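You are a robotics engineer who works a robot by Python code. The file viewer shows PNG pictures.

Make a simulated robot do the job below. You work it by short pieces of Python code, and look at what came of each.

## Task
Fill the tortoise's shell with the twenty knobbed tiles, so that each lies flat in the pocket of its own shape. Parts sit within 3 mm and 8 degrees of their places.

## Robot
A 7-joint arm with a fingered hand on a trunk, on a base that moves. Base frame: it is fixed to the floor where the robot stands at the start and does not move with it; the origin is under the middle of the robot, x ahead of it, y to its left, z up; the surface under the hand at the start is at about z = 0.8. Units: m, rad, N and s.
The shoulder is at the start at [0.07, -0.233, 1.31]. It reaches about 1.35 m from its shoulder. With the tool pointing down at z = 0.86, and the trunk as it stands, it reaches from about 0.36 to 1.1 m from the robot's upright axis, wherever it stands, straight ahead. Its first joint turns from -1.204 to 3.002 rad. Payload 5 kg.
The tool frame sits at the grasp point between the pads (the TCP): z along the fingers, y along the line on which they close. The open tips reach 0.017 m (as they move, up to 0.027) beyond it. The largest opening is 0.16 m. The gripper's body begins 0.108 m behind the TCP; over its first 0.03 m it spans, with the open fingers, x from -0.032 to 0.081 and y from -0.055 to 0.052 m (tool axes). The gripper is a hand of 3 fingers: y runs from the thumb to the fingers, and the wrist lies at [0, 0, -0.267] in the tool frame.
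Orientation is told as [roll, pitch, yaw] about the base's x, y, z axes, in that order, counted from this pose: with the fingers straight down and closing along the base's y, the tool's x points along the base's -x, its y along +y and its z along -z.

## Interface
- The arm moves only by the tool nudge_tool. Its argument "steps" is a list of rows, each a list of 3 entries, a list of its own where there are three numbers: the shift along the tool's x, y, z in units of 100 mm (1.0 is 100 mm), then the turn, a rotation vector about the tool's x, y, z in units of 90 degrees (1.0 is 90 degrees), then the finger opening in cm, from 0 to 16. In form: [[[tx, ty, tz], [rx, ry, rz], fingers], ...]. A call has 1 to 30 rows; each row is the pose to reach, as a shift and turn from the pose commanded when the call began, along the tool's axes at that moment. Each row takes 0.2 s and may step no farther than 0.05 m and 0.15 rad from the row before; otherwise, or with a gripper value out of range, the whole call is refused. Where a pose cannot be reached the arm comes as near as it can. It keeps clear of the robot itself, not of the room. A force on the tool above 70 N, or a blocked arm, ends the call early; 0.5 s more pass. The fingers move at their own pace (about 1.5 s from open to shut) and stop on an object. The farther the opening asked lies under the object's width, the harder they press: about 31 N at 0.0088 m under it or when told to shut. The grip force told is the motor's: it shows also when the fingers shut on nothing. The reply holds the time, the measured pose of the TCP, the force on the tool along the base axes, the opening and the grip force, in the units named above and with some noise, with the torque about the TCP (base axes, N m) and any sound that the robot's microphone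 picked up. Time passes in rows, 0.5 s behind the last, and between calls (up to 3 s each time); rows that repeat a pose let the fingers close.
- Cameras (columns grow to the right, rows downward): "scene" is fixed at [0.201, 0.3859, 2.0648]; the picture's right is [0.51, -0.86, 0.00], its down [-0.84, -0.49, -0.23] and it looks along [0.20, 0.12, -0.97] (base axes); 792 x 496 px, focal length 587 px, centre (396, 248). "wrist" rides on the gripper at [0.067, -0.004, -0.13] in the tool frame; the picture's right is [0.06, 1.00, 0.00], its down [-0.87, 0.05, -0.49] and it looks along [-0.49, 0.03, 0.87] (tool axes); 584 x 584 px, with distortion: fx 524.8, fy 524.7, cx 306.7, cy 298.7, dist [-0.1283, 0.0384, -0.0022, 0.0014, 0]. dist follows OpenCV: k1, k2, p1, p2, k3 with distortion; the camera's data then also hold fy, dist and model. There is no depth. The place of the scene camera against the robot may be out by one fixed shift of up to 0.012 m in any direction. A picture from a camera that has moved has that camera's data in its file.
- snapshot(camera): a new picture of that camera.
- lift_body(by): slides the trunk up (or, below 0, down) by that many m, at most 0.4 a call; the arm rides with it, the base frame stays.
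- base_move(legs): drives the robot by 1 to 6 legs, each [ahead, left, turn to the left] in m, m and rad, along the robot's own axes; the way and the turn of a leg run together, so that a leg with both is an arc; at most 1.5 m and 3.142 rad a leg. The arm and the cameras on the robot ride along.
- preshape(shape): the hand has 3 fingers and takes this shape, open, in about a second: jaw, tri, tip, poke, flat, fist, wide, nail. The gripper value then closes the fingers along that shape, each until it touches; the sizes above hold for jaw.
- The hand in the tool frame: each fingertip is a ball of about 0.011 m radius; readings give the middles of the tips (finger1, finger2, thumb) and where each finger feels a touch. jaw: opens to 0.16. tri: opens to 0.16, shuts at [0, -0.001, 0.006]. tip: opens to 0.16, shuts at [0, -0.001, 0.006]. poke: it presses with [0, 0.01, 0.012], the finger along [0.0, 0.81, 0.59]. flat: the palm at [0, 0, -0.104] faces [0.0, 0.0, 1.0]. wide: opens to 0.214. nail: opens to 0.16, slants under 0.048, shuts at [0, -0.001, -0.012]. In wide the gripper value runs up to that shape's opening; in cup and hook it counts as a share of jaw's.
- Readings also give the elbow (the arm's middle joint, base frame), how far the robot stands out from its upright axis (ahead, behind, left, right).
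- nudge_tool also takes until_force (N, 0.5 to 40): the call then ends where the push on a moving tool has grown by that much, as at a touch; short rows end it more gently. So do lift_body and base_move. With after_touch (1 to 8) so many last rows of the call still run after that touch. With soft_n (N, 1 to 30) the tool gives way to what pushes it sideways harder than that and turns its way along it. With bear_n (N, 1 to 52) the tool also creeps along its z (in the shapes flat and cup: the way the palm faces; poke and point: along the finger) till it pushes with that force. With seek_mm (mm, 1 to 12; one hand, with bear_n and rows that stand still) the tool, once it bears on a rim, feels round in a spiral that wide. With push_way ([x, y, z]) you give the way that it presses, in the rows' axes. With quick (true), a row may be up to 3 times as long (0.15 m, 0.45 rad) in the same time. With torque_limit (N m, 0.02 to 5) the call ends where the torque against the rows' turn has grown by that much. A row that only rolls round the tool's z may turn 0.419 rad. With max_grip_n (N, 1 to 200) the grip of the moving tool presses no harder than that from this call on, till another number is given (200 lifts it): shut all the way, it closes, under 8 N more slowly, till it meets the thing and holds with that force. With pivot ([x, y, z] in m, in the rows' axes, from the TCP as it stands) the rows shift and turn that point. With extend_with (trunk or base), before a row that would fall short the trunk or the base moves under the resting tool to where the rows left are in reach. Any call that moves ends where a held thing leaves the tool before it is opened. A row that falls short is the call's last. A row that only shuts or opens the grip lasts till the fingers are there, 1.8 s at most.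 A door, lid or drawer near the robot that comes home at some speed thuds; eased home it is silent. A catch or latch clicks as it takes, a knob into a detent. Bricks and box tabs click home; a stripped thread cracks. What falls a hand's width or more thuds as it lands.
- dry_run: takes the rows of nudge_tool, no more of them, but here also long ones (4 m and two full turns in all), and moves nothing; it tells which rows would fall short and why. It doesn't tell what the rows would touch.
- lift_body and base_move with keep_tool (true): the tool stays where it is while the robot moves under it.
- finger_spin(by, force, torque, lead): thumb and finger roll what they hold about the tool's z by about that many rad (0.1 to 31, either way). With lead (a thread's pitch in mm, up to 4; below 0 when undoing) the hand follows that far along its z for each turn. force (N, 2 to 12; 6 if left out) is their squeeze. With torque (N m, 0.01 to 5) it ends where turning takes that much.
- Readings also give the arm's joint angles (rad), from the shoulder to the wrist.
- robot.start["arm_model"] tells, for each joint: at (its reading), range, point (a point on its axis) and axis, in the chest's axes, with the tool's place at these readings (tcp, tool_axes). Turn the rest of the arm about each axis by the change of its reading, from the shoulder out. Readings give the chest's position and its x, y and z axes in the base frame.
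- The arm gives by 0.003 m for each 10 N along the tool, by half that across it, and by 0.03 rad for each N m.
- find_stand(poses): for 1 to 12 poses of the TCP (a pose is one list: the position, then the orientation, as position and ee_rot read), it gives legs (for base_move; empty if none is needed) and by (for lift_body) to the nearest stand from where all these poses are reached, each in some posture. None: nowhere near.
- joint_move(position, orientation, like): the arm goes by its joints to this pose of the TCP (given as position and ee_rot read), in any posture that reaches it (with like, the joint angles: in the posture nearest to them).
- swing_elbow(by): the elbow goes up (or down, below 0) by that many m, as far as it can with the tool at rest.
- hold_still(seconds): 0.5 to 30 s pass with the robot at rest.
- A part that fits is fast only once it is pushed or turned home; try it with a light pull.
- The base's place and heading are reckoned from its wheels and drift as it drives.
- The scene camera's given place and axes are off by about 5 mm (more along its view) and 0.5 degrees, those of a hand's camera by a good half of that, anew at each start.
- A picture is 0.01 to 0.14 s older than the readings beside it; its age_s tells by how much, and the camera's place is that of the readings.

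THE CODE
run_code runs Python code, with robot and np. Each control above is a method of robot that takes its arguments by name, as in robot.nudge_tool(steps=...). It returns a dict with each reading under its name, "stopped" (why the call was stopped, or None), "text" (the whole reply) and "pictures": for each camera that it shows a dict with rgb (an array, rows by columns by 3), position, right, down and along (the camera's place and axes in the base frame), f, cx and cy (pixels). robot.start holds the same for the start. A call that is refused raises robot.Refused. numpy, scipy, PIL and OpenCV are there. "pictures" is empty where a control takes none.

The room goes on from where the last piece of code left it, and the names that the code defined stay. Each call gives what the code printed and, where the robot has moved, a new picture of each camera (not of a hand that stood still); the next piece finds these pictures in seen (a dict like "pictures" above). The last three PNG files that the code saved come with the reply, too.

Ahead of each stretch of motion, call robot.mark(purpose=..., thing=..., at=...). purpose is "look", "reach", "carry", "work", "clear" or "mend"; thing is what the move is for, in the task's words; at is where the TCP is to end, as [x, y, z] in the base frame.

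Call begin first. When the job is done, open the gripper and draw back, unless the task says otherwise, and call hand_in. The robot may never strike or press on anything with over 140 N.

Request:
begin()

```text
The code runs in /workdir/runs/start0.
clock: 0.0
position: [0.7847, 0.1628, 1.052]
ee_rot: [0.001, 0.001, 0.0]
wrist_force: [0.9, 0.3, 0.1]
moment: [0.02, -0.02, 0.02]
width: 0.16
grasp_force: 0.1
shape: jaw
fingertips: [[0.0155, 0.0899, 0.0066], [-0.0155, 0.0896, 0.0065], [0.0, -0.0918, 0.0053]]
joint angles: [1.831, 0.065, -1.735, 1.429, -1.461, 0.272, 1.36]
elbow: [0.6134, -0.2314, 1.448]
trunk travel left (down, up): [-0.7, 0.24]
robot x, y, heading: [0.0, 0.004, 0.001]
stands out: [0.837, 0.28, 0.28, 0.318]
chest position: [0.0068, -0.0009, 1.3097]
chest axes: [[1.0, 0.0, -0.0053], [0.0, 1.0, 0.0013], [0.0053, -0.0013, 1.0]]
at 0 s; pictures: scene, wrist
```

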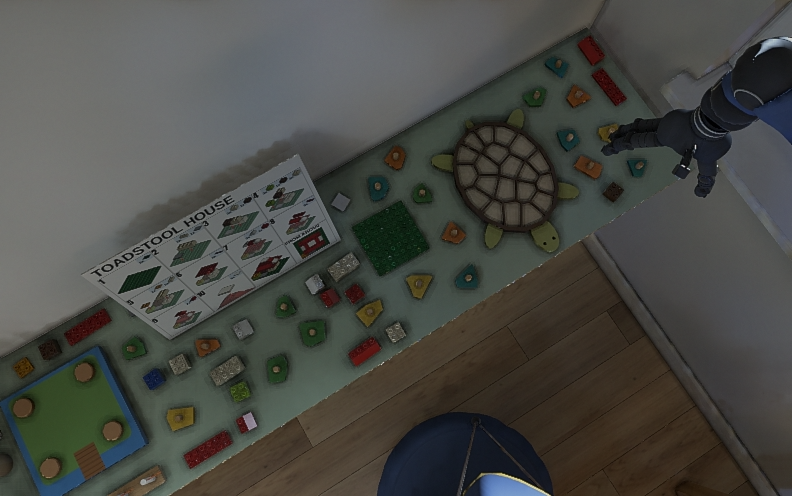

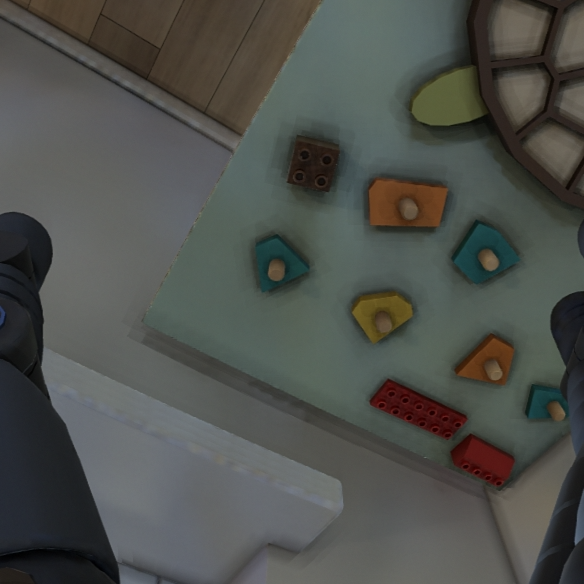

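```python
import numpy as np, cv2, os, json
from PIL import Image
print(os.getcwd())
st=robot.start
for k,v in st.items():
    if k not in('pictures',): print(k, v)
for c,p in st['pictures'].items():
    print(c,{k:(v if k!='rgb' else v.shape) for k,v in p.items()})
sc=st['pictures']['scene']['rgb']
def save(name,im): Image.fromarray(im).save(name)
def up(im,s): return cv2.resize(im,None,fx=s,fy=s,interpolation=cv2.INTER_CUBIC)
def bright(im,g=1.6): return np.clip(im.astype(float)*g,0,255).astype(np.uint8)
save('a.png',up(bright(sc[10:270,400:680]),4))
save('b.png',up(bright(sc[130:400,230:510]),4))
save('c.png',up(bright(sc[250:496,0:300]),4))
```

```text
/workdir/runs/start0
stopped None
text clock: 0.0
position: [0.7847, 0.1628, 1.052]
ee_rot: [0.001, 0.001, 0.0]
wrist_force: [0.9, 0.3, 0.1]
moment: [0.02, -0.02, 0.02]
width: 0.16
grasp_force: 0.1
shape: jaw
fingertips: [[0.0155, 0.0899, 0.0066], [-0.0155, 0.0896, 0.0065], [0.0, -0.0918, 0.0053]]
joint angles: [1.831, 0.065, -1.735, 1.429, -1.461, 0.272, 1.36]
elbow: [0.6134, -0.2314, 1.448]
trunk travel left (down, up): [-0.7, 0.24]
robot x, y, heading: [0.0, 0.004, 0.001]
stands out: [0.837, 0.28, 0.28, 0.318]
chest position: [0.0068, -0.0009, 1.3097]
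chest axes: [[1.0, 0.0, -0.0053], [0.0, 1.0, 0.0013], [0.0053, -0.0013, 1.0]]
clock 0.0
position [0.7847, 0.1628, 1.052]
ee_rot [0.001, 0.001, 0.0]
wrist_force [0.9, 0.3, 0.1]
moment [0.02, -0.02, 0.02]
width 0.16
grasp_force 0.1
shape jaw
fingertips [[0.0155, 0.0899, 0.0066], [-0.0155, 0.0896, 0.0065], [0.0, -0.0918, 0.0053]]
joint angles [1.831, 0.065, -1.735, 1.429, -1.461, 0.272, 1.36]
elbow [0.6134, -0.2314, 1.448]
trunk travel left (down, up) [-0.7, 0.24]
robot x, y, heading [0.0, 0.004, 0.001]
stands out [0.837, 0.28, 0.28, 0.318]
chest position [0.0068, -0.0009, 1.3097]
chest axes [[1.0, 0.0, -0.0053], [0.0, 1.0, 0.0013], [0.0053, -0.0013, 1.0]]
arm_model {'at': [1.83033, 0.06405, -1.73486, 1.42977, -1.46154, 0.27262, 1.35996], 'range': [[-1.15192, 2.96706], [-0.40143, 2.56563], [-2.56563, 2.56563], [0.03491, 2.51327], [-1.46608, 1.46608], [-2.00713, 2.00713], [-3.00197, 3.00197]], 'point': [[0.0631, -0.1436, 0.0011], [0.0631, -0.2316, 0.0012], [0.2254, -0.2423, 0.0452], [0.6079, -0.2302, 0.1425], [0.7443, 0.1718, 0.1088], [0.7699, 0.1664, 0.0183], [0.7705, 0.1663, -0.0367]], 'axis': [[0.0, -1.0, 0.0013], [0.2617, -0.0012, -0.9652], [0.9632, -0.0636, 0.2612], [-0.2481, 0.1642, 0.9547], [0.9391, -0.2013, 0.2786], [0.2095, 0.9778, 0.0005], [0.0097, -0.0015, -1.0]], 'slides': [False, False, False, False, False, False, False], 'tcp': [0.7725, 0.166, -0.2484], 'tool_axes': [[-1.0, 0.0001, -0.0097], [0.0002, 1.0, -0.0015], [0.0097, -0.0015, -1.0]]}
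scene {'position': array([0.201 , 0.3859, 2.0648]), 'right': array([ 0.507 , -0.8619,  0.    ]), 'down': array([-0.8388, -0.4934, -0.2302]), 'along': array([ 0.1984,  0.1167, -0.9731]), 'f': 586.7, 'cx': 396.0, 'cy': 248.0, 'age_s': 0.033, 'rgb': (496, 792, 3)}
wrist {'position': array([0.7166, 0.1581, 1.1824]), 'right': array([-6.30e-02,  9.98e-01,  4.00e-04]), 'down': array([0.8692, 0.0546, 0.4915]), 'along': array([ 0.4905,  0.0314, -0.8709]), 'f': 524.8, 'cx': 306.7, 'cy': 298.7, 'fy': 524.7, 'dist': array([-0.1283,  0.0384, -0.0022,  0.0014,  0.    ]), 'model': 'radial', 'age_s': 0.019, 'rgb': (584, 584, 3)}
at 0 s; pictures: a.png, b.png, c.png
```

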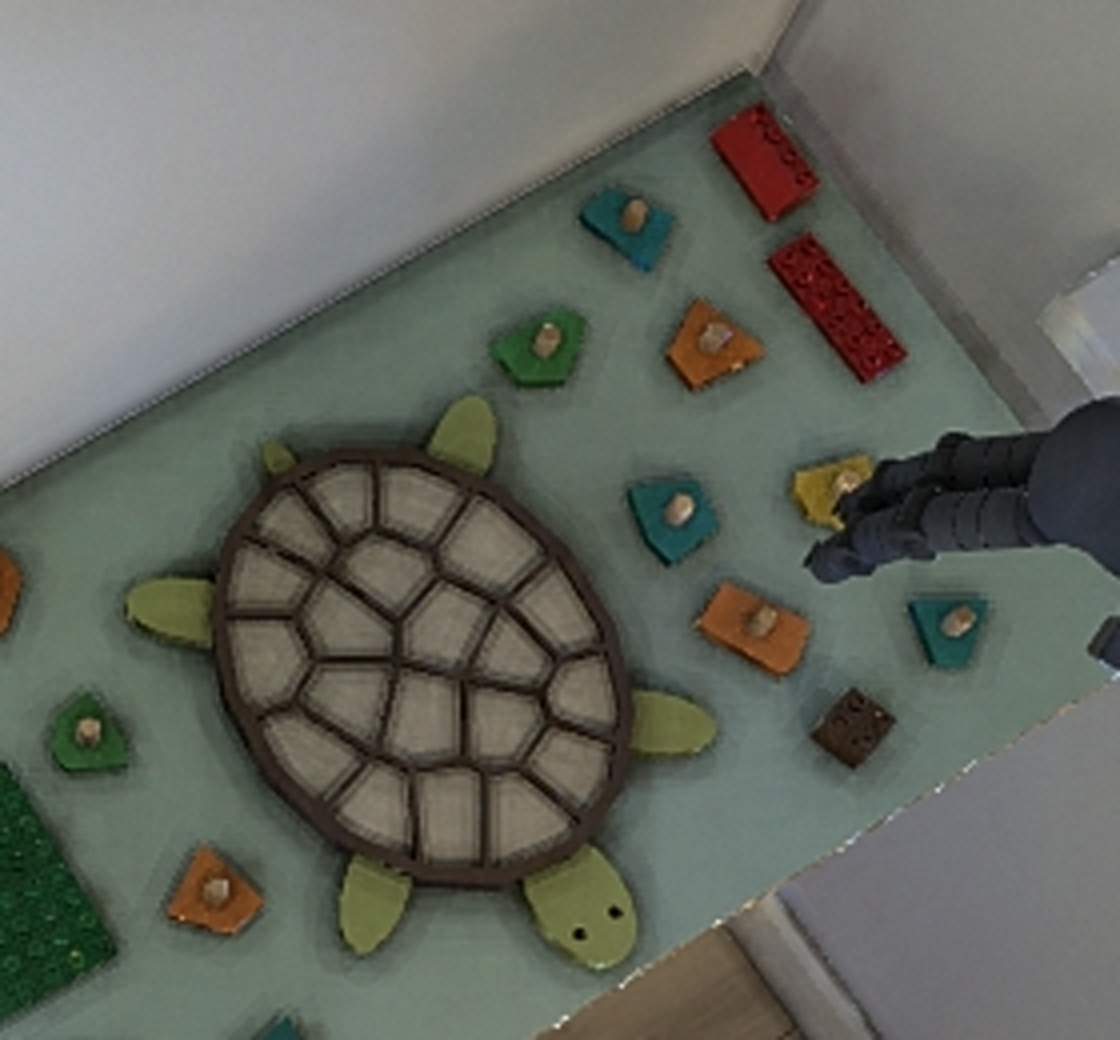

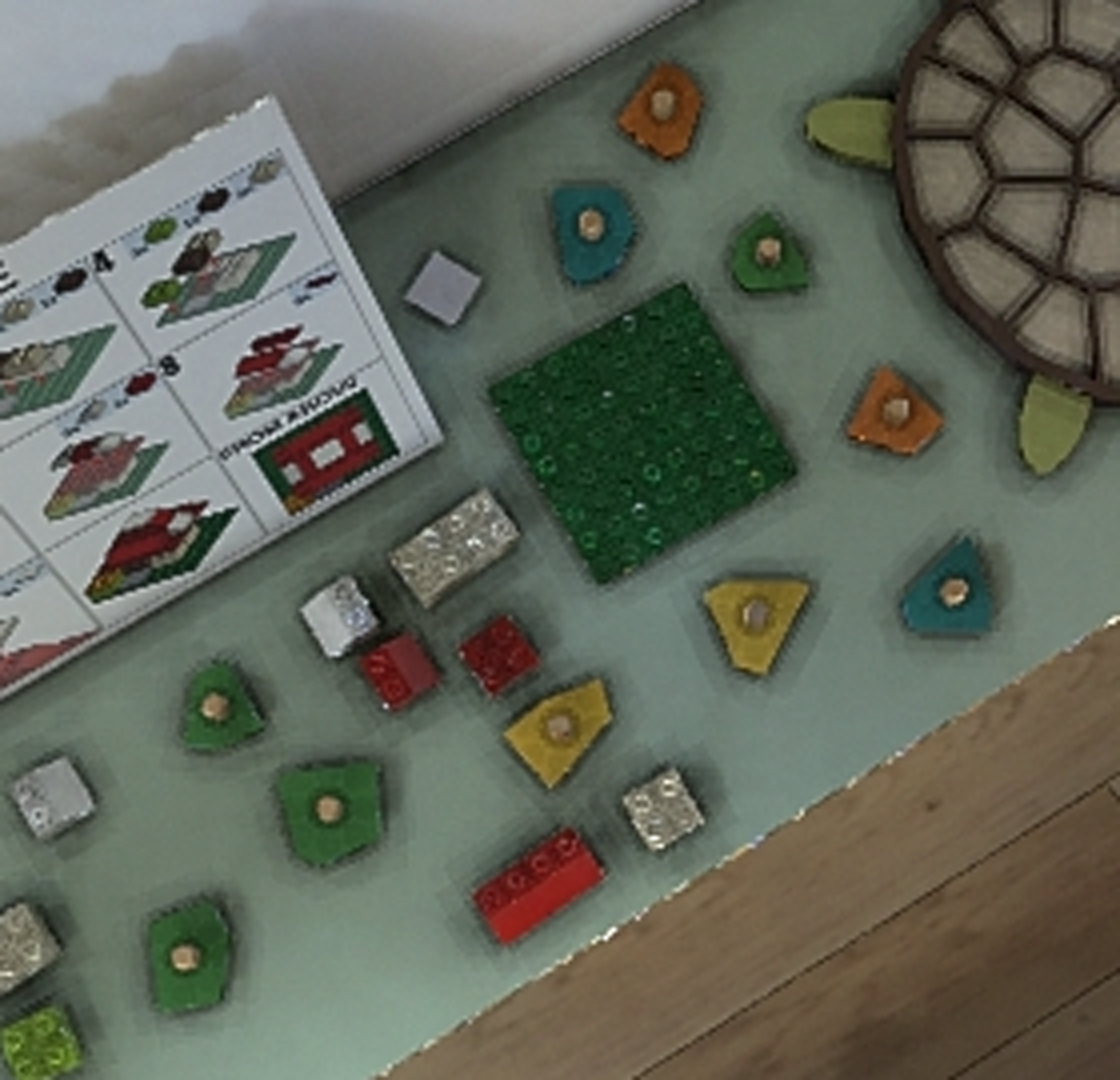

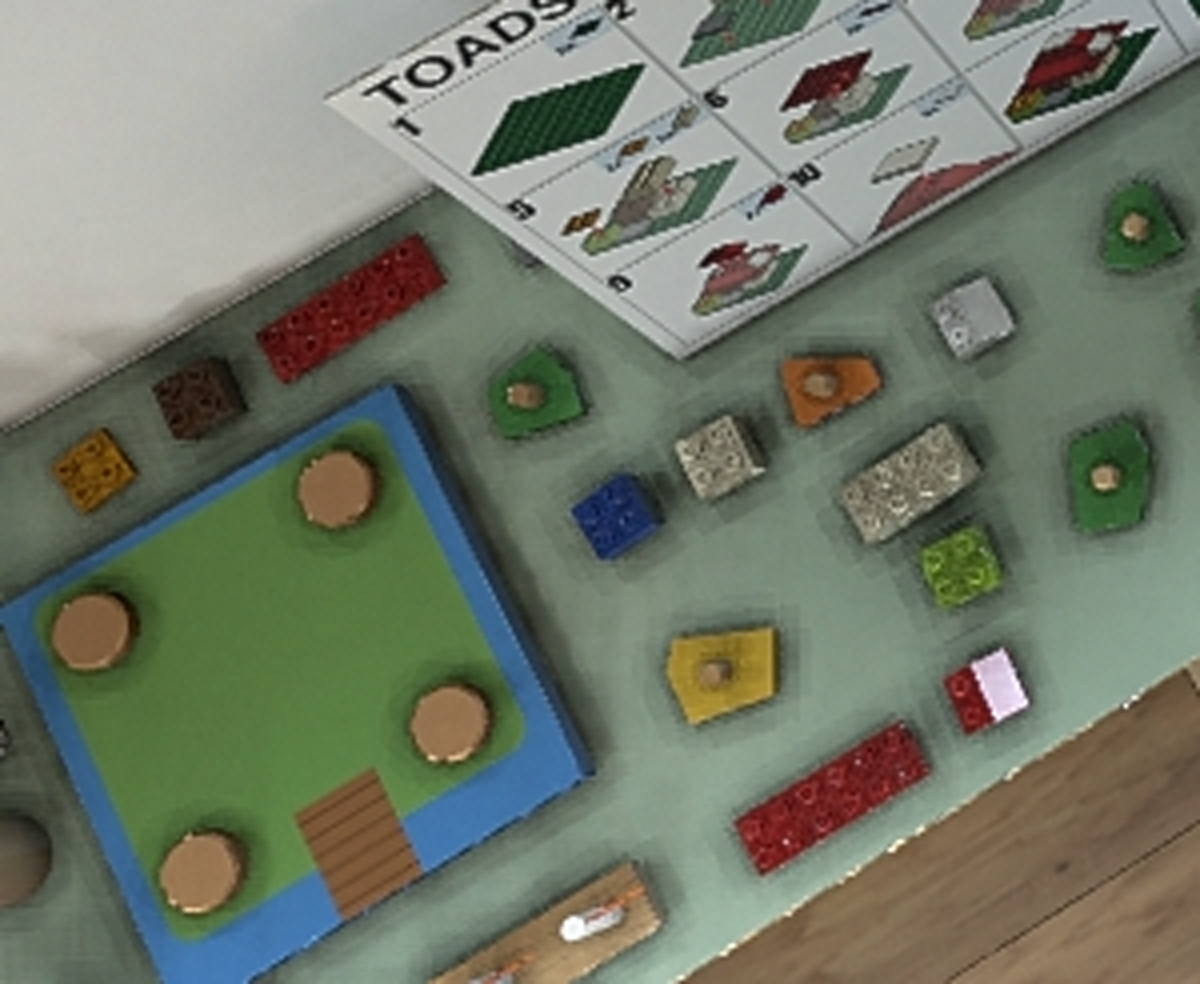

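```python
def proj(cam,P):
    P=np.asarray(P,float); d=P-cam['position']
    x=d@cam['right']; y=d@cam['down']; z=d@cam['along']
    x=x/z;y=y/z
    if cam.get('dist') is not None:
        k1,k2,p1,p2,k3=cam['dist']; r2=x*x+y*y
        rad=1+k1*r2+k2*r2*r2+k3*r2**3
        x,y=x*rad+2*p1*x*y+p2*(r2+2*x*x), y*rad+p1*(r2+2*y*y)+2*p2*x*y
    return np.stack([cam['f']*x+cam['cx'],cam.get('fy',cam['f'])*y+cam['cy']],-1)
def ray(cam,uv):
    uv=np.asarray(uv,float)
    x=(uv[...,0]-cam['cx'])/cam['f']; y=(uv[...,1]-cam['cy'])/cam.get('fy',cam['f'])
    if cam.get('dist') is not None:
        k1,k2,p1,p2,k3=cam['dist']; x0,y0=x.copy(),y.copy()
        for i in range(20):
            r2=x*x+y*y; rad=1+k1*r2+k2*r2*r2+k3*r2**3
            x,y=(x0-2*p1*x*y-p2*(r2+2*x*x))/rad,(y0-p1*(r2+2*y*y)-2*p2*x*y)/rad
    return x[...,None]*cam['right']+y[...,None]*cam['down']+cam['along']
def unproj(cam,uv,z):
    r=ray(cam,uv); t=(z-cam['position'][2])/r[...,2]
    return cam['position']+r*t[...,None]
def ortho(cam,x0,x1,y0,y1,z,res,img=None):
    # image: up = +x, left = +y
    xs=x1-(np.arange(int(round((x1-x0)/res))))*res; ys=y1-(np.arange(int(round((y1-y0)/res))))*res
    X,Y=np.meshgrid(xs,ys,indexing='ij')
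    uv=proj(cam,np.stack([X,Y,np.full_like(X,z)],-1)).astype(np.float32)
    return cv2.remap(cam['rgb'] if img is None else img,uv[...,0],uv[...,1],cv2.INTER_CUBIC)
def grid(im,x1,y1,res,step=0.1):
    im=im.copy(); H,W=im.shape[:2]
    x=np.floor(x1/step)*step
    while (x1-x)/res<H:
        r=int(round((x1-x)/res)); cv2.line(im,(0,r),(12,r),(255,255,0),1); cv2.putText(im,'%.2f'%x,(14,r+4),0,0.45,(255,255,0),1); x-=step
    y=np.floor(y1/step)*step
    while (y1-y)/res<W:
        c=int(round((y1-y)/res)); cv2.line(im,(c,0),(c,12),(255,255,0),1); cv2.putText(im,'%.2f'%y,(c-16,26),0,0.45,(255,255,0),1); y-=step
    return im
S0=st['pictures']['scene']; W0=st['pictures']['wrist']
o=ortho(S0,-0.3,1.3,-0.4,1.6,0.8,0.0015)
save('a.png',grid(bright(o),1.3,1.6,0.0015))
o=ortho(W0,0.65,1.2,-0.1,0.5,0.8,0.0006);o2=ortho(S0,0.65,1.2,-0.1,0.5,0.8,0.0006)
save('b.png',grid(bright(o),1.2,0.5,0.0006));save('c.png',grid(bright(o2),1.2,0.5,0.0006))
```

```text
at 0 s; pictures: a.png, b.png, c.png
```

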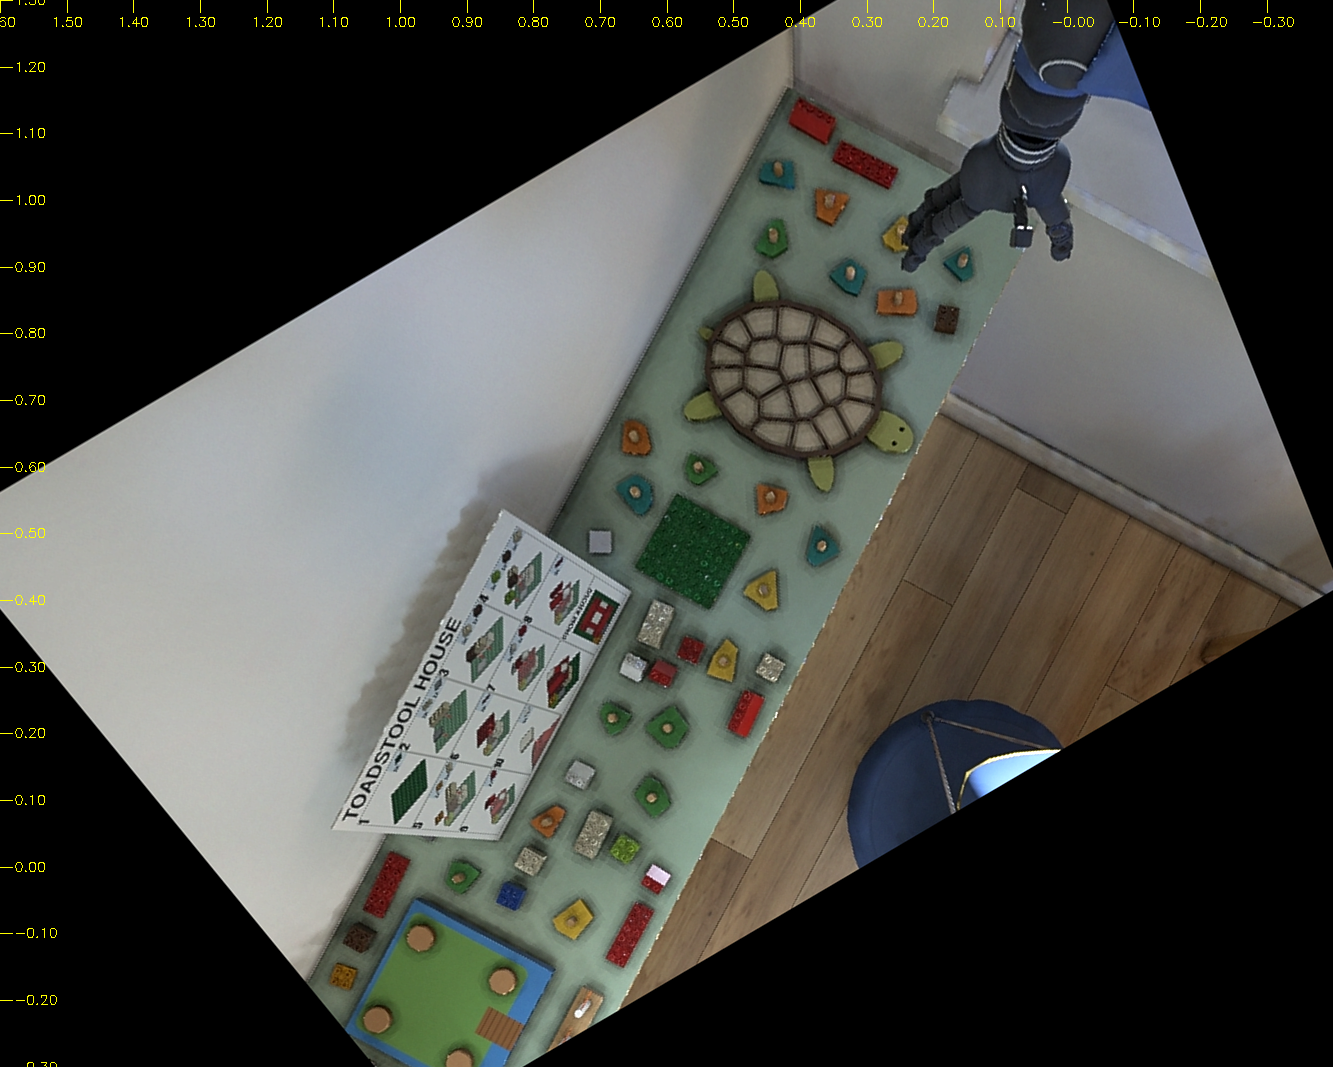

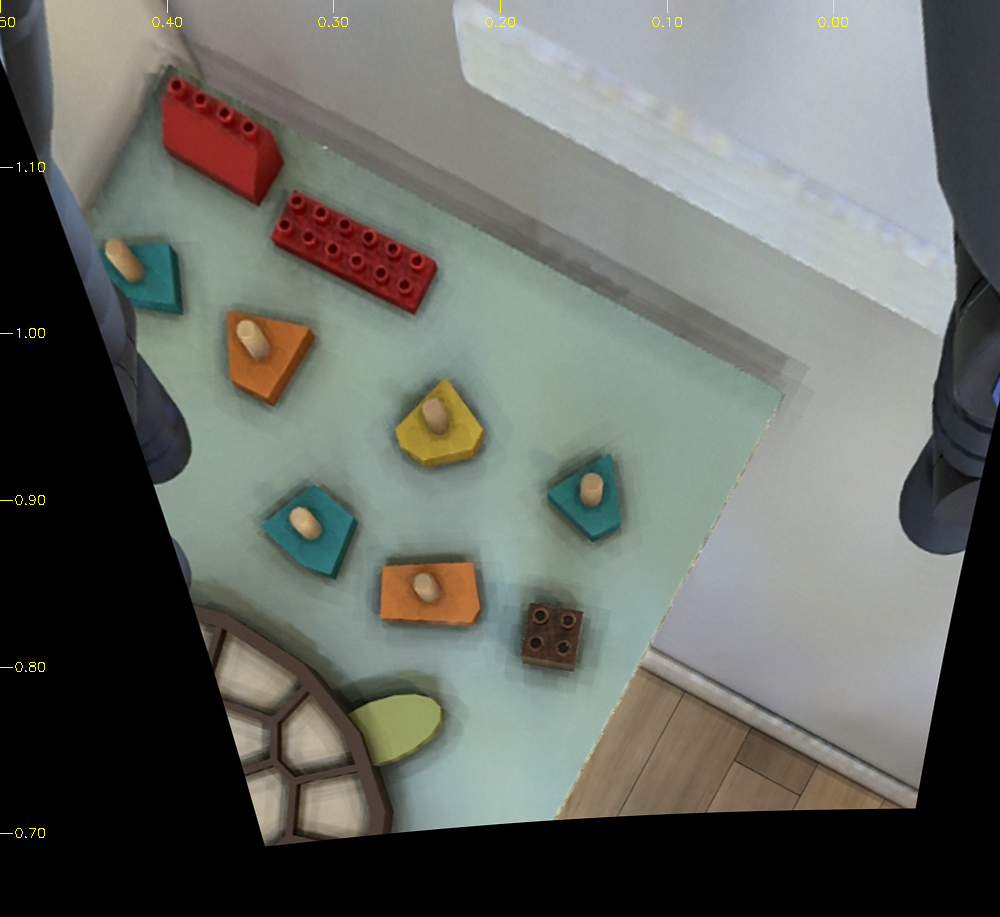

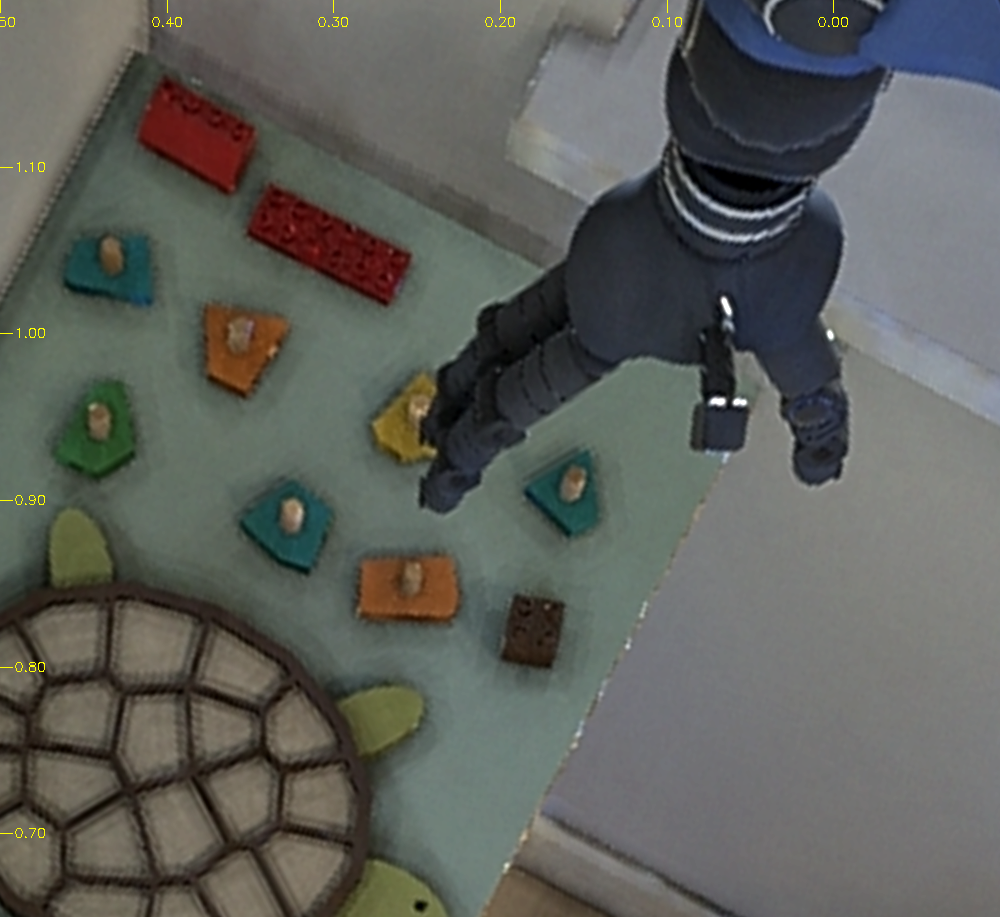

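```python
import time
from scipy.spatial.transform import Rotation as Rot
from scipy.optimize import least_squares
AM=st['arm_model']; Q0=np.array(AM['at']); PT=np.array(AM['point']); AX=np.array(AM['axis']); AX/=np.linalg.norm(AX,axis=1)[:,None]; RNG=np.array(AM['range'])
TCP0=np.array(AM['tcp']); TA0=np.array(AM['tool_axes']).T
def rotm(a,t):
    K=np.array([[0,-a[2],a[1]],[a[2],0,-a[0]],[-a[1],a[0],0]]); return np.eye(3)+np.sin(t)*K+(1-np.cos(t))*K@K
def fk(q):
    R=np.eye(3); t=np.zeros(3); pts=[]; axs=[]
    for i in range(7):
        pts.append(R@PT[i]+t); axs.append(R@AX[i])
        Ri=rotm(AX[i],q[i]-Q0[i]); ti=PT[i]-Ri@PT[i]
        t=R@ti+t; R=R@Ri
    return R@TCP0+t,R@TA0,np.array(pts),np.array(axs)
R0=np.diag([-1.,1,-1])
def Rtool(rpy): return Rot.from_euler('xyz',rpy).as_matrix()@R0
def rpy_of(R): return Rot.from_matrix(R@R0.T).as_euler('xyz')
def ik(p,R,q0,iters=100,marg=0.03):
    q=np.array(q0,float)
    for it in range(iters):
        pp,RR,pts,axs=fk(q)
        e=np.r_[p-pp,0.3*Rot.from_matrix(R@RR.T).as_rotvec()]
        if np.linalg.norm(e)<1e-4: break
        J=np.vstack([np.cross(axs,pp-pts).T,0.3*axs.T])
        free=np.ones(7,bool)
        for k in range(3):
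            Jf=J*free
            dq=Jf.T@np.linalg.solve(Jf@Jf.T+1e-4*np.eye(6),e)
            bad=((q<=RNG[:,0]+marg+1e-6)&(dq<0))|((q>=RNG[:,1]-marg-1e-6)&(dq>0))
            if not bad.any(): break
            free&=~bad
        dq*=min(1,0.3/max(abs(dq).max(),1e-9))
        q=np.clip(q+dq,RNG[:,0]+marg,RNG[:,1]-marg)
    return q,np.linalg.norm(e)
# table edges
e1=unproj(S0,np.array([[177,493],[680,180.]]),0.8); e2=unproj(S0,np.array([[0,357],[587,27.]]),0.8)
print(e1,e2)
for e in (e1,e2):
    d=e[1]-e[0]; print(np.degrees(np.arctan2(d[1],d[0])))
tiles_px={'T1':(556,66),'G1':(535,97),'O1':(578,96),'T2':(568,139),'Y1':(608,133),'O2':(588,167),'T3':(637,167),'O3':(395,158),'T4':(378,188),'G2':(422,194),'O4':(453,233),'T5':(467,278),'Y2':(419,285),'Y3':(370,312),'G3':(285,307),'G4':(313,332),'G5':(277,369),'O5':(207,347),'G6':(134,348),'Y4':(180,418)}
TH=np.radians(-28.1); EU=np.array([np.cos(TH),np.sin(TH),0]); EV=np.array([-np.sin(TH),np.cos(TH),0])
tpos={k:unproj(S0,np.array(v,float),0.808) for k,v in tiles_px.items()}
for k,p in tpos.items(): print(k,p.round(3),'u %.3f v %.3f'%(p@EU,p@EV))
print('front',e1@EV,'back',e2@EV, 'end',e2@EU,e1@EU)
print(fk(Q0)[2])
```

```text
[[-0.20251892  0.66079156  0.8       ]
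 [ 0.92404779  0.06071516  0.8       ]] [[-0.1720674   1.14137178  0.8       ]
 [ 1.17046843  0.41724104  0.8       ]]
-28.04241821985037
-28.34132951866722
T1 [1.033 0.434 0.808] u 0.707 v 0.870
G1 [0.936 0.44  0.808] u 0.618 v 0.829
O1 [0.989 0.354 0.808] u 0.706 v 0.779
T2 [0.88  0.326 0.808] u 0.623 v 0.702
Y1 [0.94  0.253 0.808] u 0.710 v 0.666
O2 [0.842 0.256 0.808] u 0.622 v 0.622
T3 [0.899 0.16  0.808] u 0.717 v 0.564
O3 [0.638 0.646 0.808] u 0.259 v 0.870
T4 [0.557 0.642 0.808] u 0.188 v 0.829
G2 [0.595 0.55  0.808] u 0.266 v 0.765
O4 [0.551 0.445 0.808] u 0.276 v 0.652
T5 [0.478 0.37  0.808] u 0.247 v 0.551
Y2 [0.411 0.452 0.808] u 0.150 v 0.592
Y3 [0.307 0.513 0.808] u 0.029 v 0.597
G3 [0.224 0.676 0.808] u -0.121 v 0.702
G4 [0.209 0.596 0.808] u -0.096 v 0.624
G5 [0.106 0.62  0.808] u -0.199 v 0.596
O5 [0.069 0.772 0.808] u -0.303 v 0.714
G6 [-0.011  0.904  0.808] u -0.436 v 0.792
Y4 [-0.079  0.738  0.808] u -0.417 v 0.614
front [0.48751317 0.48879596] back [0.92578892 0.91936407] end [-0.68938494  0.83597616] [-0.48988806  0.78652982]
[[ 0.0631 -0.1436  0.0011]
 [ 0.0631 -0.2316  0.0012]
 [ 0.2254 -0.2423  0.0452]
 [ 0.6079 -0.2302  0.1425]
 [ 0.7443  0.1718  0.1088]
 [ 0.7699  0.1664  0.0183]
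 [ 0.7705  0.1663 -0.0367]]
at 0 s; pictures: none, as the robot has not moved
```

```python
def Rz(a): return rotm(np.array([0,0,1.]),a)
def uv2xy(u,v,z=0): return u*EU+v*EV+np.array([0,0,z])
shell_pts=[uv2xy(0.45+a,0.705+b,0.808) for a,b in [(0,0),(0.08,0),(-0.08,0),(0,0.11),(0,-0.11)]]
targets=list(tpos.values())+shell_pts
def eval_stand(u,v,hd,cz,zs=(0.825,0.93),verbose=False):
    c=uv2xy(u,v,cz); Rb=Rz(hd); out=[]
    for P in targets:
        q=Q0.copy()
        for z in zs:
            p=Rb.T@(np.array([P[0],P[1],z])-c)
            q,e=ik(p,R0,q,60)
            pts=fk(q)[2]; el=Rb@pts[3]+c
            out.append((e,np.min(np.minimum(q-RNG[:,0],RNG[:,1]-q)[:6]),q[3],el@EU,el@EV,el[2]))
            if verbose: print(P.round(2),z,'%.4f'%e,q.round(2),'elbow u,v,z',np.round([el@EU,el@EV,el[2]],2))
    o=np.array(out); return o
t=time.time()
for (u,v) in [(0,0),(-0.05,0.05),(-0.05,0.1),(0,0.1),(0.05,0.1)]:
  for hd in (40,62):
    for cz in (1.31,1.45):
        o=eval_stand(u,v,np.radians(hd),cz)
        print(u,v,hd,cz,'fail',(o[:,0]>1e-3).sum(),'minq4 %.2f'%o[:,2].min(),'elbow maxu %.2f maxv %.2f'%(o[:,3].max(),o[:,4].max()),'marg %.2f'%o[:,1].min())
print(time.time()-t)
```

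```text
0 0 40 1.31 fail 7 minq4 0.31 elbow maxu 0.77 maxv 0.53 marg 0.03
0 0 40 1.45 fail 8 minq4 0.06 elbow maxu 0.76 maxv 0.53 marg 0.03
0 0 62 1.31 fail 2 minq4 0.74 elbow maxu 0.79 maxv 0.63 marg 0.03
0 0 62 1.45 fail 2 minq4 0.58 elbow maxu 0.78 maxv 0.62 marg 0.03
-0.05 0.05 40 1.31 fail 6 minq4 0.35 elbow maxu 0.73 maxv 0.58 marg 0.03
-0.05 0.05 40 1.45 fail 7 minq4 0.08 elbow maxu 0.73 maxv 0.58 marg 0.03
-0.05 0.05 62 1.31 fail 0 minq4 0.93 elbow maxu 0.74 maxv 0.68 marg 0.03
-0.05 0.05 62 1.45 fail 1 minq4 0.68 elbow maxu 0.74 maxv 0.67 marg 0.03
-0.05 0.1 40 1.31 fail 6 minq4 0.77 elbow maxu 0.74 maxv 0.63 marg 0.03
-0.05 0.1 40 1.45 fail 6 minq4 0.54 elbow maxu 0.74 maxv 0.63 marg 0.03
-0.05 0.1 62 1.31 fail 1 minq4 1.10 elbow maxu 0.74 maxv 0.73 marg 0.03
-0.05 0.1 62 1.45 fail 0 minq4 0.91 elbow maxu 0.74 maxv 0.72 marg 0.03
0 0.1 40 1.31 fail 6 minq4 0.92 elbow maxu 0.79 maxv 0.63 marg 0.03
0 0.1 40 1.45 fail 6 minq4 0.74 elbow maxu 0.79 maxv 0.63 marg 0.03
0 0.1 62 1.31 fail 4 minq4 0.96 elbow maxu 0.79 maxv 0.72 marg 0.03
0 0.1 62 1.45 fail 2 minq4 0.73 elbow maxu 0.79 maxv 0.72 marg 0.03
0.05 0.1 40 1.31 fail 8 minq4 1.04 elbow maxu 0.84 maxv 0.63 marg 0.03
0.05 0.1 40 1.45 fail 8 minq4 0.88 elbow maxu 0.84 maxv 0.63 marg 0.03
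0.05 0.1 62 1.31 fail 5 minq4 0.96 elbow maxu 0.84 maxv 0.73 marg 0.03
0.05 0.1 62 1.45 fail 4 minq4 0.71 elbow maxu 0.84 maxv 0.73 marg 0.03
14.789299011230469
at 0 s; pictures: none, as the robot has not moved
```

```python
o=eval_stand(-0.06,0.05,np.radians(62),1.31,verbose=True)
poses=[[p[0],p[1],0.83,0,0,np.radians(62)] for p in [tpos[k] for k in ('T1','T3','G6','Y4','T5','Y2','O3')]]
print(robot.find_stand(poses=poses))
```

```text
[1.03 0.43 0.81] 0.825 0.0000 [ 1.62  0.95 -2.07  0.92 -1.22  0.3   0.02] elbow u,v,z [0.61 0.47 1.31]
[1.03 0.43 0.81] 0.93 0.0000 [ 1.77  0.97 -2.08  0.96 -1.36  0.29 -0.01] elbow u,v,z [0.62 0.46 1.36]
[0.94 0.44 0.81] 0.825 0.0000 [ 1.65  1.05 -2.02  1.27 -1.22  0.15  0.24] elbow u,v,z [0.64 0.42 1.32]
[0.94 0.44 0.81] 0.93 0.0001 [ 1.8   1.07 -2.01  1.31 -1.37  0.17  0.23] elbow u,v,z [0.65 0.41 1.36]
[0.99 0.35 0.81] 0.825 0.0000 [ 1.66  1.15 -2.03  1.23 -1.23  0.16  0.1 ] elbow u,v,z [0.67 0.37 1.32]
[0.99 0.35 0.81] 0.93 0.0000 [ 1.81  1.18 -2.01  1.26 -1.4   0.15  0.08] elbow u,v,z [0.68 0.36 1.36]
[0.88 0.33 0.81] 0.825 0.0000 [ 1.68  1.29 -1.99  1.59 -1.25  0.03  0.3 ] elbow u,v,z [0.7  0.3  1.32]
[0.88 0.33 0.81] 0.93 0.0000 [ 1.84  1.32 -1.97  1.63 -1.44  0.06  0.31] elbow u,v,z [0.71 0.29 1.35]
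[0.94 0.25 0.81] 0.825 0.0000 [ 1.69  1.37 -2.    1.5  -1.26  0.05  0.13] elbow u,v,z [0.72 0.26 1.31]
[0.94 0.25 0.81] 0.93 0.0000 [ 1.97  1.39 -2.11  1.54 -1.43  0.08  0.13] elbow u,v,z [0.72 0.24 1.35]
[0.84 0.26 0.81] 0.825 0.0000 [ 1.68  1.43 -1.98  1.76 -1.28 -0.04  0.32] elbow u,v,z [0.72 0.23 1.31]
[0.84 0.26 0.81] 0.93 0.0000 [ 2.14  1.44 -2.27  1.81 -1.43  0.04  0.35] elbow u,v,z [0.72 0.21 1.35]
[0.9  0.16 0.81] 0.825 0.0000 [ 1.7   1.56 -1.98  1.68 -1.3  -0.03  0.11] elbow u,v,z [0.73 0.16 1.3 ]
[0.9  0.16 0.81] 0.93 0.0001 [ 0.25  1.64 -0.38  1.73 -1.44  0.05  0.14] elbow u,v,z [0.73 0.14 1.35]
[0.64 0.65 0.81] 0.825 0.0000 [ 1.63  0.72 -1.96  1.54 -1.23  0.06  0.82] elbow u,v,z [0.51 0.56 1.33]
[0.64 0.65 0.81] 0.93 0.0001 [ 1.75  0.74 -1.92  1.59 -1.34  0.13  0.84] elbow u,v,z [0.52 0.55 1.38]
[0.56 0.64 0.81] 0.825 0.0001 [ 1.62  0.69 -1.93  1.67 -1.24  0.01  0.98] elbow u,v,z [0.5  0.57 1.32]
[0.56 0.64 0.81] 0.93 0.0001 [ 1.74  0.71 -1.89  1.72 -1.35  0.1   1.01] elbow u,v,z [0.51 0.56 1.38]
[0.59 0.55 0.81] 0.825 0.0000 [ 1.63  0.86 -1.94  1.82 -1.25 -0.04  0.94] elbow u,v,z [0.57 0.51 1.32]
[0.59 0.55 0.81] 0.93 0.0001 [ 1.76  0.89 -1.89  1.88 -1.37  0.06  0.98] elbow u,v,z [0.58 0.49 1.37]
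[0.55 0.45 0.81] 0.825 0.0000 [ 1.61  1.   -1.93  2.08 -1.27 -0.14  1.06] elbow u,v,z [0.63 0.45 1.31]
[0.55 0.45 0.81] 0.93 0.0000 [ 1.76  1.03 -1.87  2.15 -1.4   0.01  1.11] elbow u,v,z [0.63 0.43 1.36]
[0.48 0.37 0.81] 0.825 0.0000 [ 1.57  1.04 -1.93  2.31 -1.3  -0.23  1.24] elbow u,v,z [0.64 0.43 1.3 ]
[0.48 0.37 0.81] 0.93 0.0000 [ 1.74  1.07 -1.85  2.4  -1.42 -0.03  1.32] elbow u,v,z [0.65 0.41 1.35]
[0.41 0.45 0.81] 0.825 0.0000 [ 1.57  0.81 -1.91  2.24 -1.3  -0.2   1.4 ] elbow u,v,z [0.55 0.53 1.3 ]
[0.41 0.45 0.81] 0.93 0.0000 [ 1.72  0.83 -1.83  2.32 -1.39 -0.02  1.47] elbow u,v,z [0.56 0.52 1.37]
[0.31 0.51 0.81] 0.825 0.0000 [ 1.56  0.56 -1.88  2.18 -1.31 -0.18  1.6 ] elbow u,v,z [0.44 0.61 1.3 ]
[0.31 0.51 0.81] 0.93 0.0000 [ 1.7   0.58 -1.79  2.26 -1.38 -0.    1.66] elbow u,v,z [0.45 0.6  1.37]
[0.22 0.68 0.81] 0.825 0.0000 [ 1.58  0.27 -1.86  1.82 -1.29 -0.06  1.54] elbow u,v,z [0.29 0.66 1.31]
[0.22 0.68 0.81] 0.93 0.0001 [ 1.69  0.29 -1.78  1.88 -1.37  0.06  1.58] elbow u,v,z [0.3  0.66 1.37]
[0.21 0.6  0.81] 0.825 0.0000 [ 1.56  0.32 -1.86  2.02 -1.31 -0.13  1.68] elbow u,v,z [0.31 0.66 1.3 ]
[0.21 0.6  0.81] 0.93 0.0000 [ 1.69  0.34 -1.76  2.08 -1.38  0.03  1.74] elbow u,v,z [0.32 0.65 1.37]
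[0.11 0.62 0.81] 0.825 0.0000 [ 1.55  0.13 -1.84  1.94 -1.32 -0.11  1.8 ] elbow u,v,z [0.21 0.68 1.29]
[0.11 0.62 0.81] 0.93 0.0001 [ 1.67  0.14 -1.73  2.   -1.39  0.03  1.85] elbow u,v,z [0.21 0.67 1.36]
[0.07 0.77 0.81] 0.825 0.0000 [ 1.57 -0.05 -1.85  1.51 -1.29  0.02  1.57] elbow u,v,z [0.1  0.67 1.3 ]
[0.07 0.77 0.81] 0.93 0.0001 [ 1.68 -0.03 -1.76  1.57 -1.37  0.12  1.6 ] elbow u,v,z [0.11 0.67 1.37]
[-0.01  0.9   0.81] 0.825 0.0000 [ 1.56 -0.35 -1.91  0.97 -1.29  0.18  1.35] elbow u,v,z [-0.06  0.63  1.29]
[-0.01  0.9   0.81] 0.93 0.0000 [ 1.68 -0.33 -1.83  1.03 -1.37  0.24  1.37] elbow u,v,z [-0.04  0.63  1.36]
[-0.08  0.74  0.81] 0.825 0.0000 [ 1.55 -0.25 -1.83  1.49 -1.31  0.01  1.75] elbow u,v,z [-0.01  0.65  1.29]
[-0.08  0.74  0.81] 0.93 0.0001 [ 1.67 -0.24 -1.72  1.54 -1.4   0.1   1.78] elbow u,v,z [0.   0.65 1.36]
[0.73 0.41 0.81] 0.825 0.0001 [ 1.65  1.17 -1.97  1.83 -1.25 -0.05  0.65] elbow u,v,z [0.67 0.37 1.32]
[0.73 0.41 0.81] 0.93 0.0001 [ 1.79  1.19 -1.91  1.88 -1.42  0.04  0.68] elbow u,v,z [0.68 0.35 1.35]
[0.8  0.37 0.81] 0.825 0.0000 [ 1.67  1.23 -1.98  1.73 -1.25 -0.02  0.49] elbow u,v,z [0.69 0.33 1.32]
[0.8  0.37 0.81] 0.93 0.0001 [ 1.81  1.26 -1.93  1.78 -1.43  0.05  0.51] elbow u,v,z [0.7  0.32 1.35]
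[0.66 0.45 0.81] 0.825 0.0000 [ 1.64  1.08 -1.95  1.91 -1.26 -0.07  0.81] elbow u,v,z [0.65 0.41 1.32]
[0.66 0.45 0.81] 0.93 0.0001 [ 1.78  1.1  -1.9   1.96 -1.4   0.04  0.85] elbow u,v,z [0.66 0.4  1.36]
[0.78 0.51 0.81] 0.825 0.0000 [ 1.65  0.99 -1.99  1.56 -1.23  0.05  0.56] elbow u,v,z [0.62 0.45 1.33]
[0.78 0.51 0.81] 0.93 0.0001 [ 1.79  1.02 -1.95  1.6  -1.37  0.11  0.58] elbow u,v,z [0.63 0.44 1.37]
[0.68 0.31 0.81] 0.825 0.0000 [ 1.64  1.33 -1.96  2.07 -1.28 -0.13  0.71] elbow u,v,z [0.71 0.28 1.31]
[0.68 0.31 0.81] 0.93 0.0000 [ 1.92  1.35 -2.03  2.13 -1.43  0.    0.76] elbow u,v,z [0.71 0.26 1.35]
{'stopped': None, 'text': 'legs: [[0.0, 0.15, 0.0], [0.0, 0.0, 1.047]]\nby: 0.0', 'legs': [[0.0, 0.15, 0.0], [0.0, 0.0, 1.047]], 'by': 0.0, 'pictures': {}}
at 0 s; pictures: scene, wrist
```

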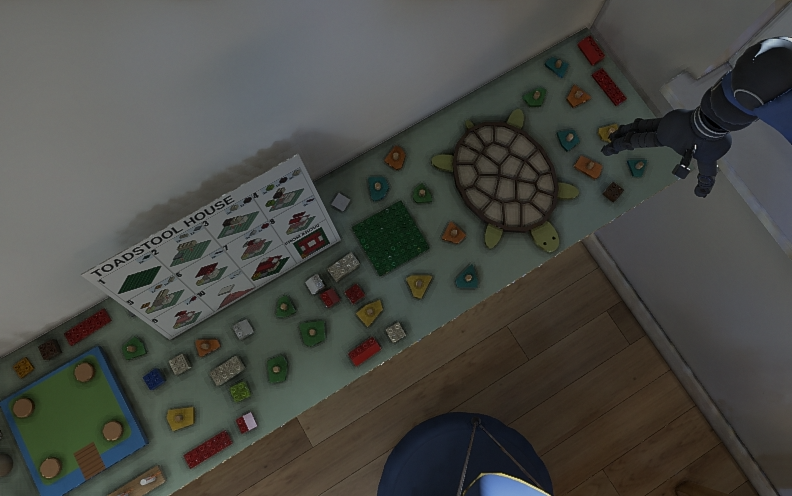

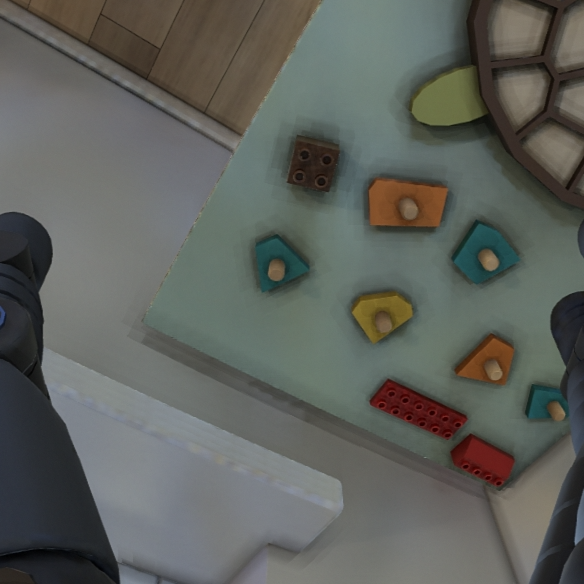

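```python
def avg_snap(cam,n):
    ims=[]
    for i in range(n):
        r=robot.snapshot(camera=cam); p=r['pictures'][cam]; ims.append(p['rgb'].astype(np.float32))
    q=dict(p); q['rgb']=np.clip(np.mean(ims,0)+0.5,0,255).astype(np.uint8); q['f32']=np.mean(ims,0); q['std']=np.std(ims,0).mean()
    return q,r
SA,r=avg_snap('scene',8); print(SA['std'],r['text'])
WA,r=avg_snap('wrist',4); print(WA['std'],r['text'],WA['position'],W0['position'])
def tri(cams,uvs):
    A=np.zeros((3,3));b=np.zeros(3)
    for c,uv in zip(cams,uvs):
        d=ray(c,np.array(uv,float)); d/=np.linalg.norm(d); M=np.eye(3)-np.outer(d,d); A+=M; b+=M@c['position']
    P=np.linalg.solve(A,b); return P,[np.round(proj(c,P)-uv,1) for c,uv in zip(cams,uvs)]
for uv in [(586,237),(770,480)]:
    p=unproj(S0,np.array(uv,float),0.0); print('skirting',p@EU,p@EV)
P,e=tri([S0,W0],[(661,80),(343,485)]); print('sill',P@EU,P@EV,P[2],e)
save('a.png',up(bright(SA['rgb'][0:330,520:792],1.5),4))
save('b.png',grid(ortho(SA,0.57,0.9,0.2,0.6,0.812,0.0004,bright(SA['rgb'],1.9)),0.9,0.6,0.0004,0.05))
save('c.png',up(bright(WA['rgb'][0:450,230:584],1.4),3))
```

```text
0.6905731 taken
3.6628106 taken [0.7166 0.1581 1.1824] [0.7166 0.1581 1.1824]
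skirting 0.8605842303498373 0.5268926509574869
skirting 0.8943982704812993 -0.46598809050994655
sill 0.8542775715054817 0.697559402556137 0.8666343677114836 [array([-0.3,  0.1]), array([-0.5,  0.5])]
at 0 s; pictures: a.png, b.png, c.png
```

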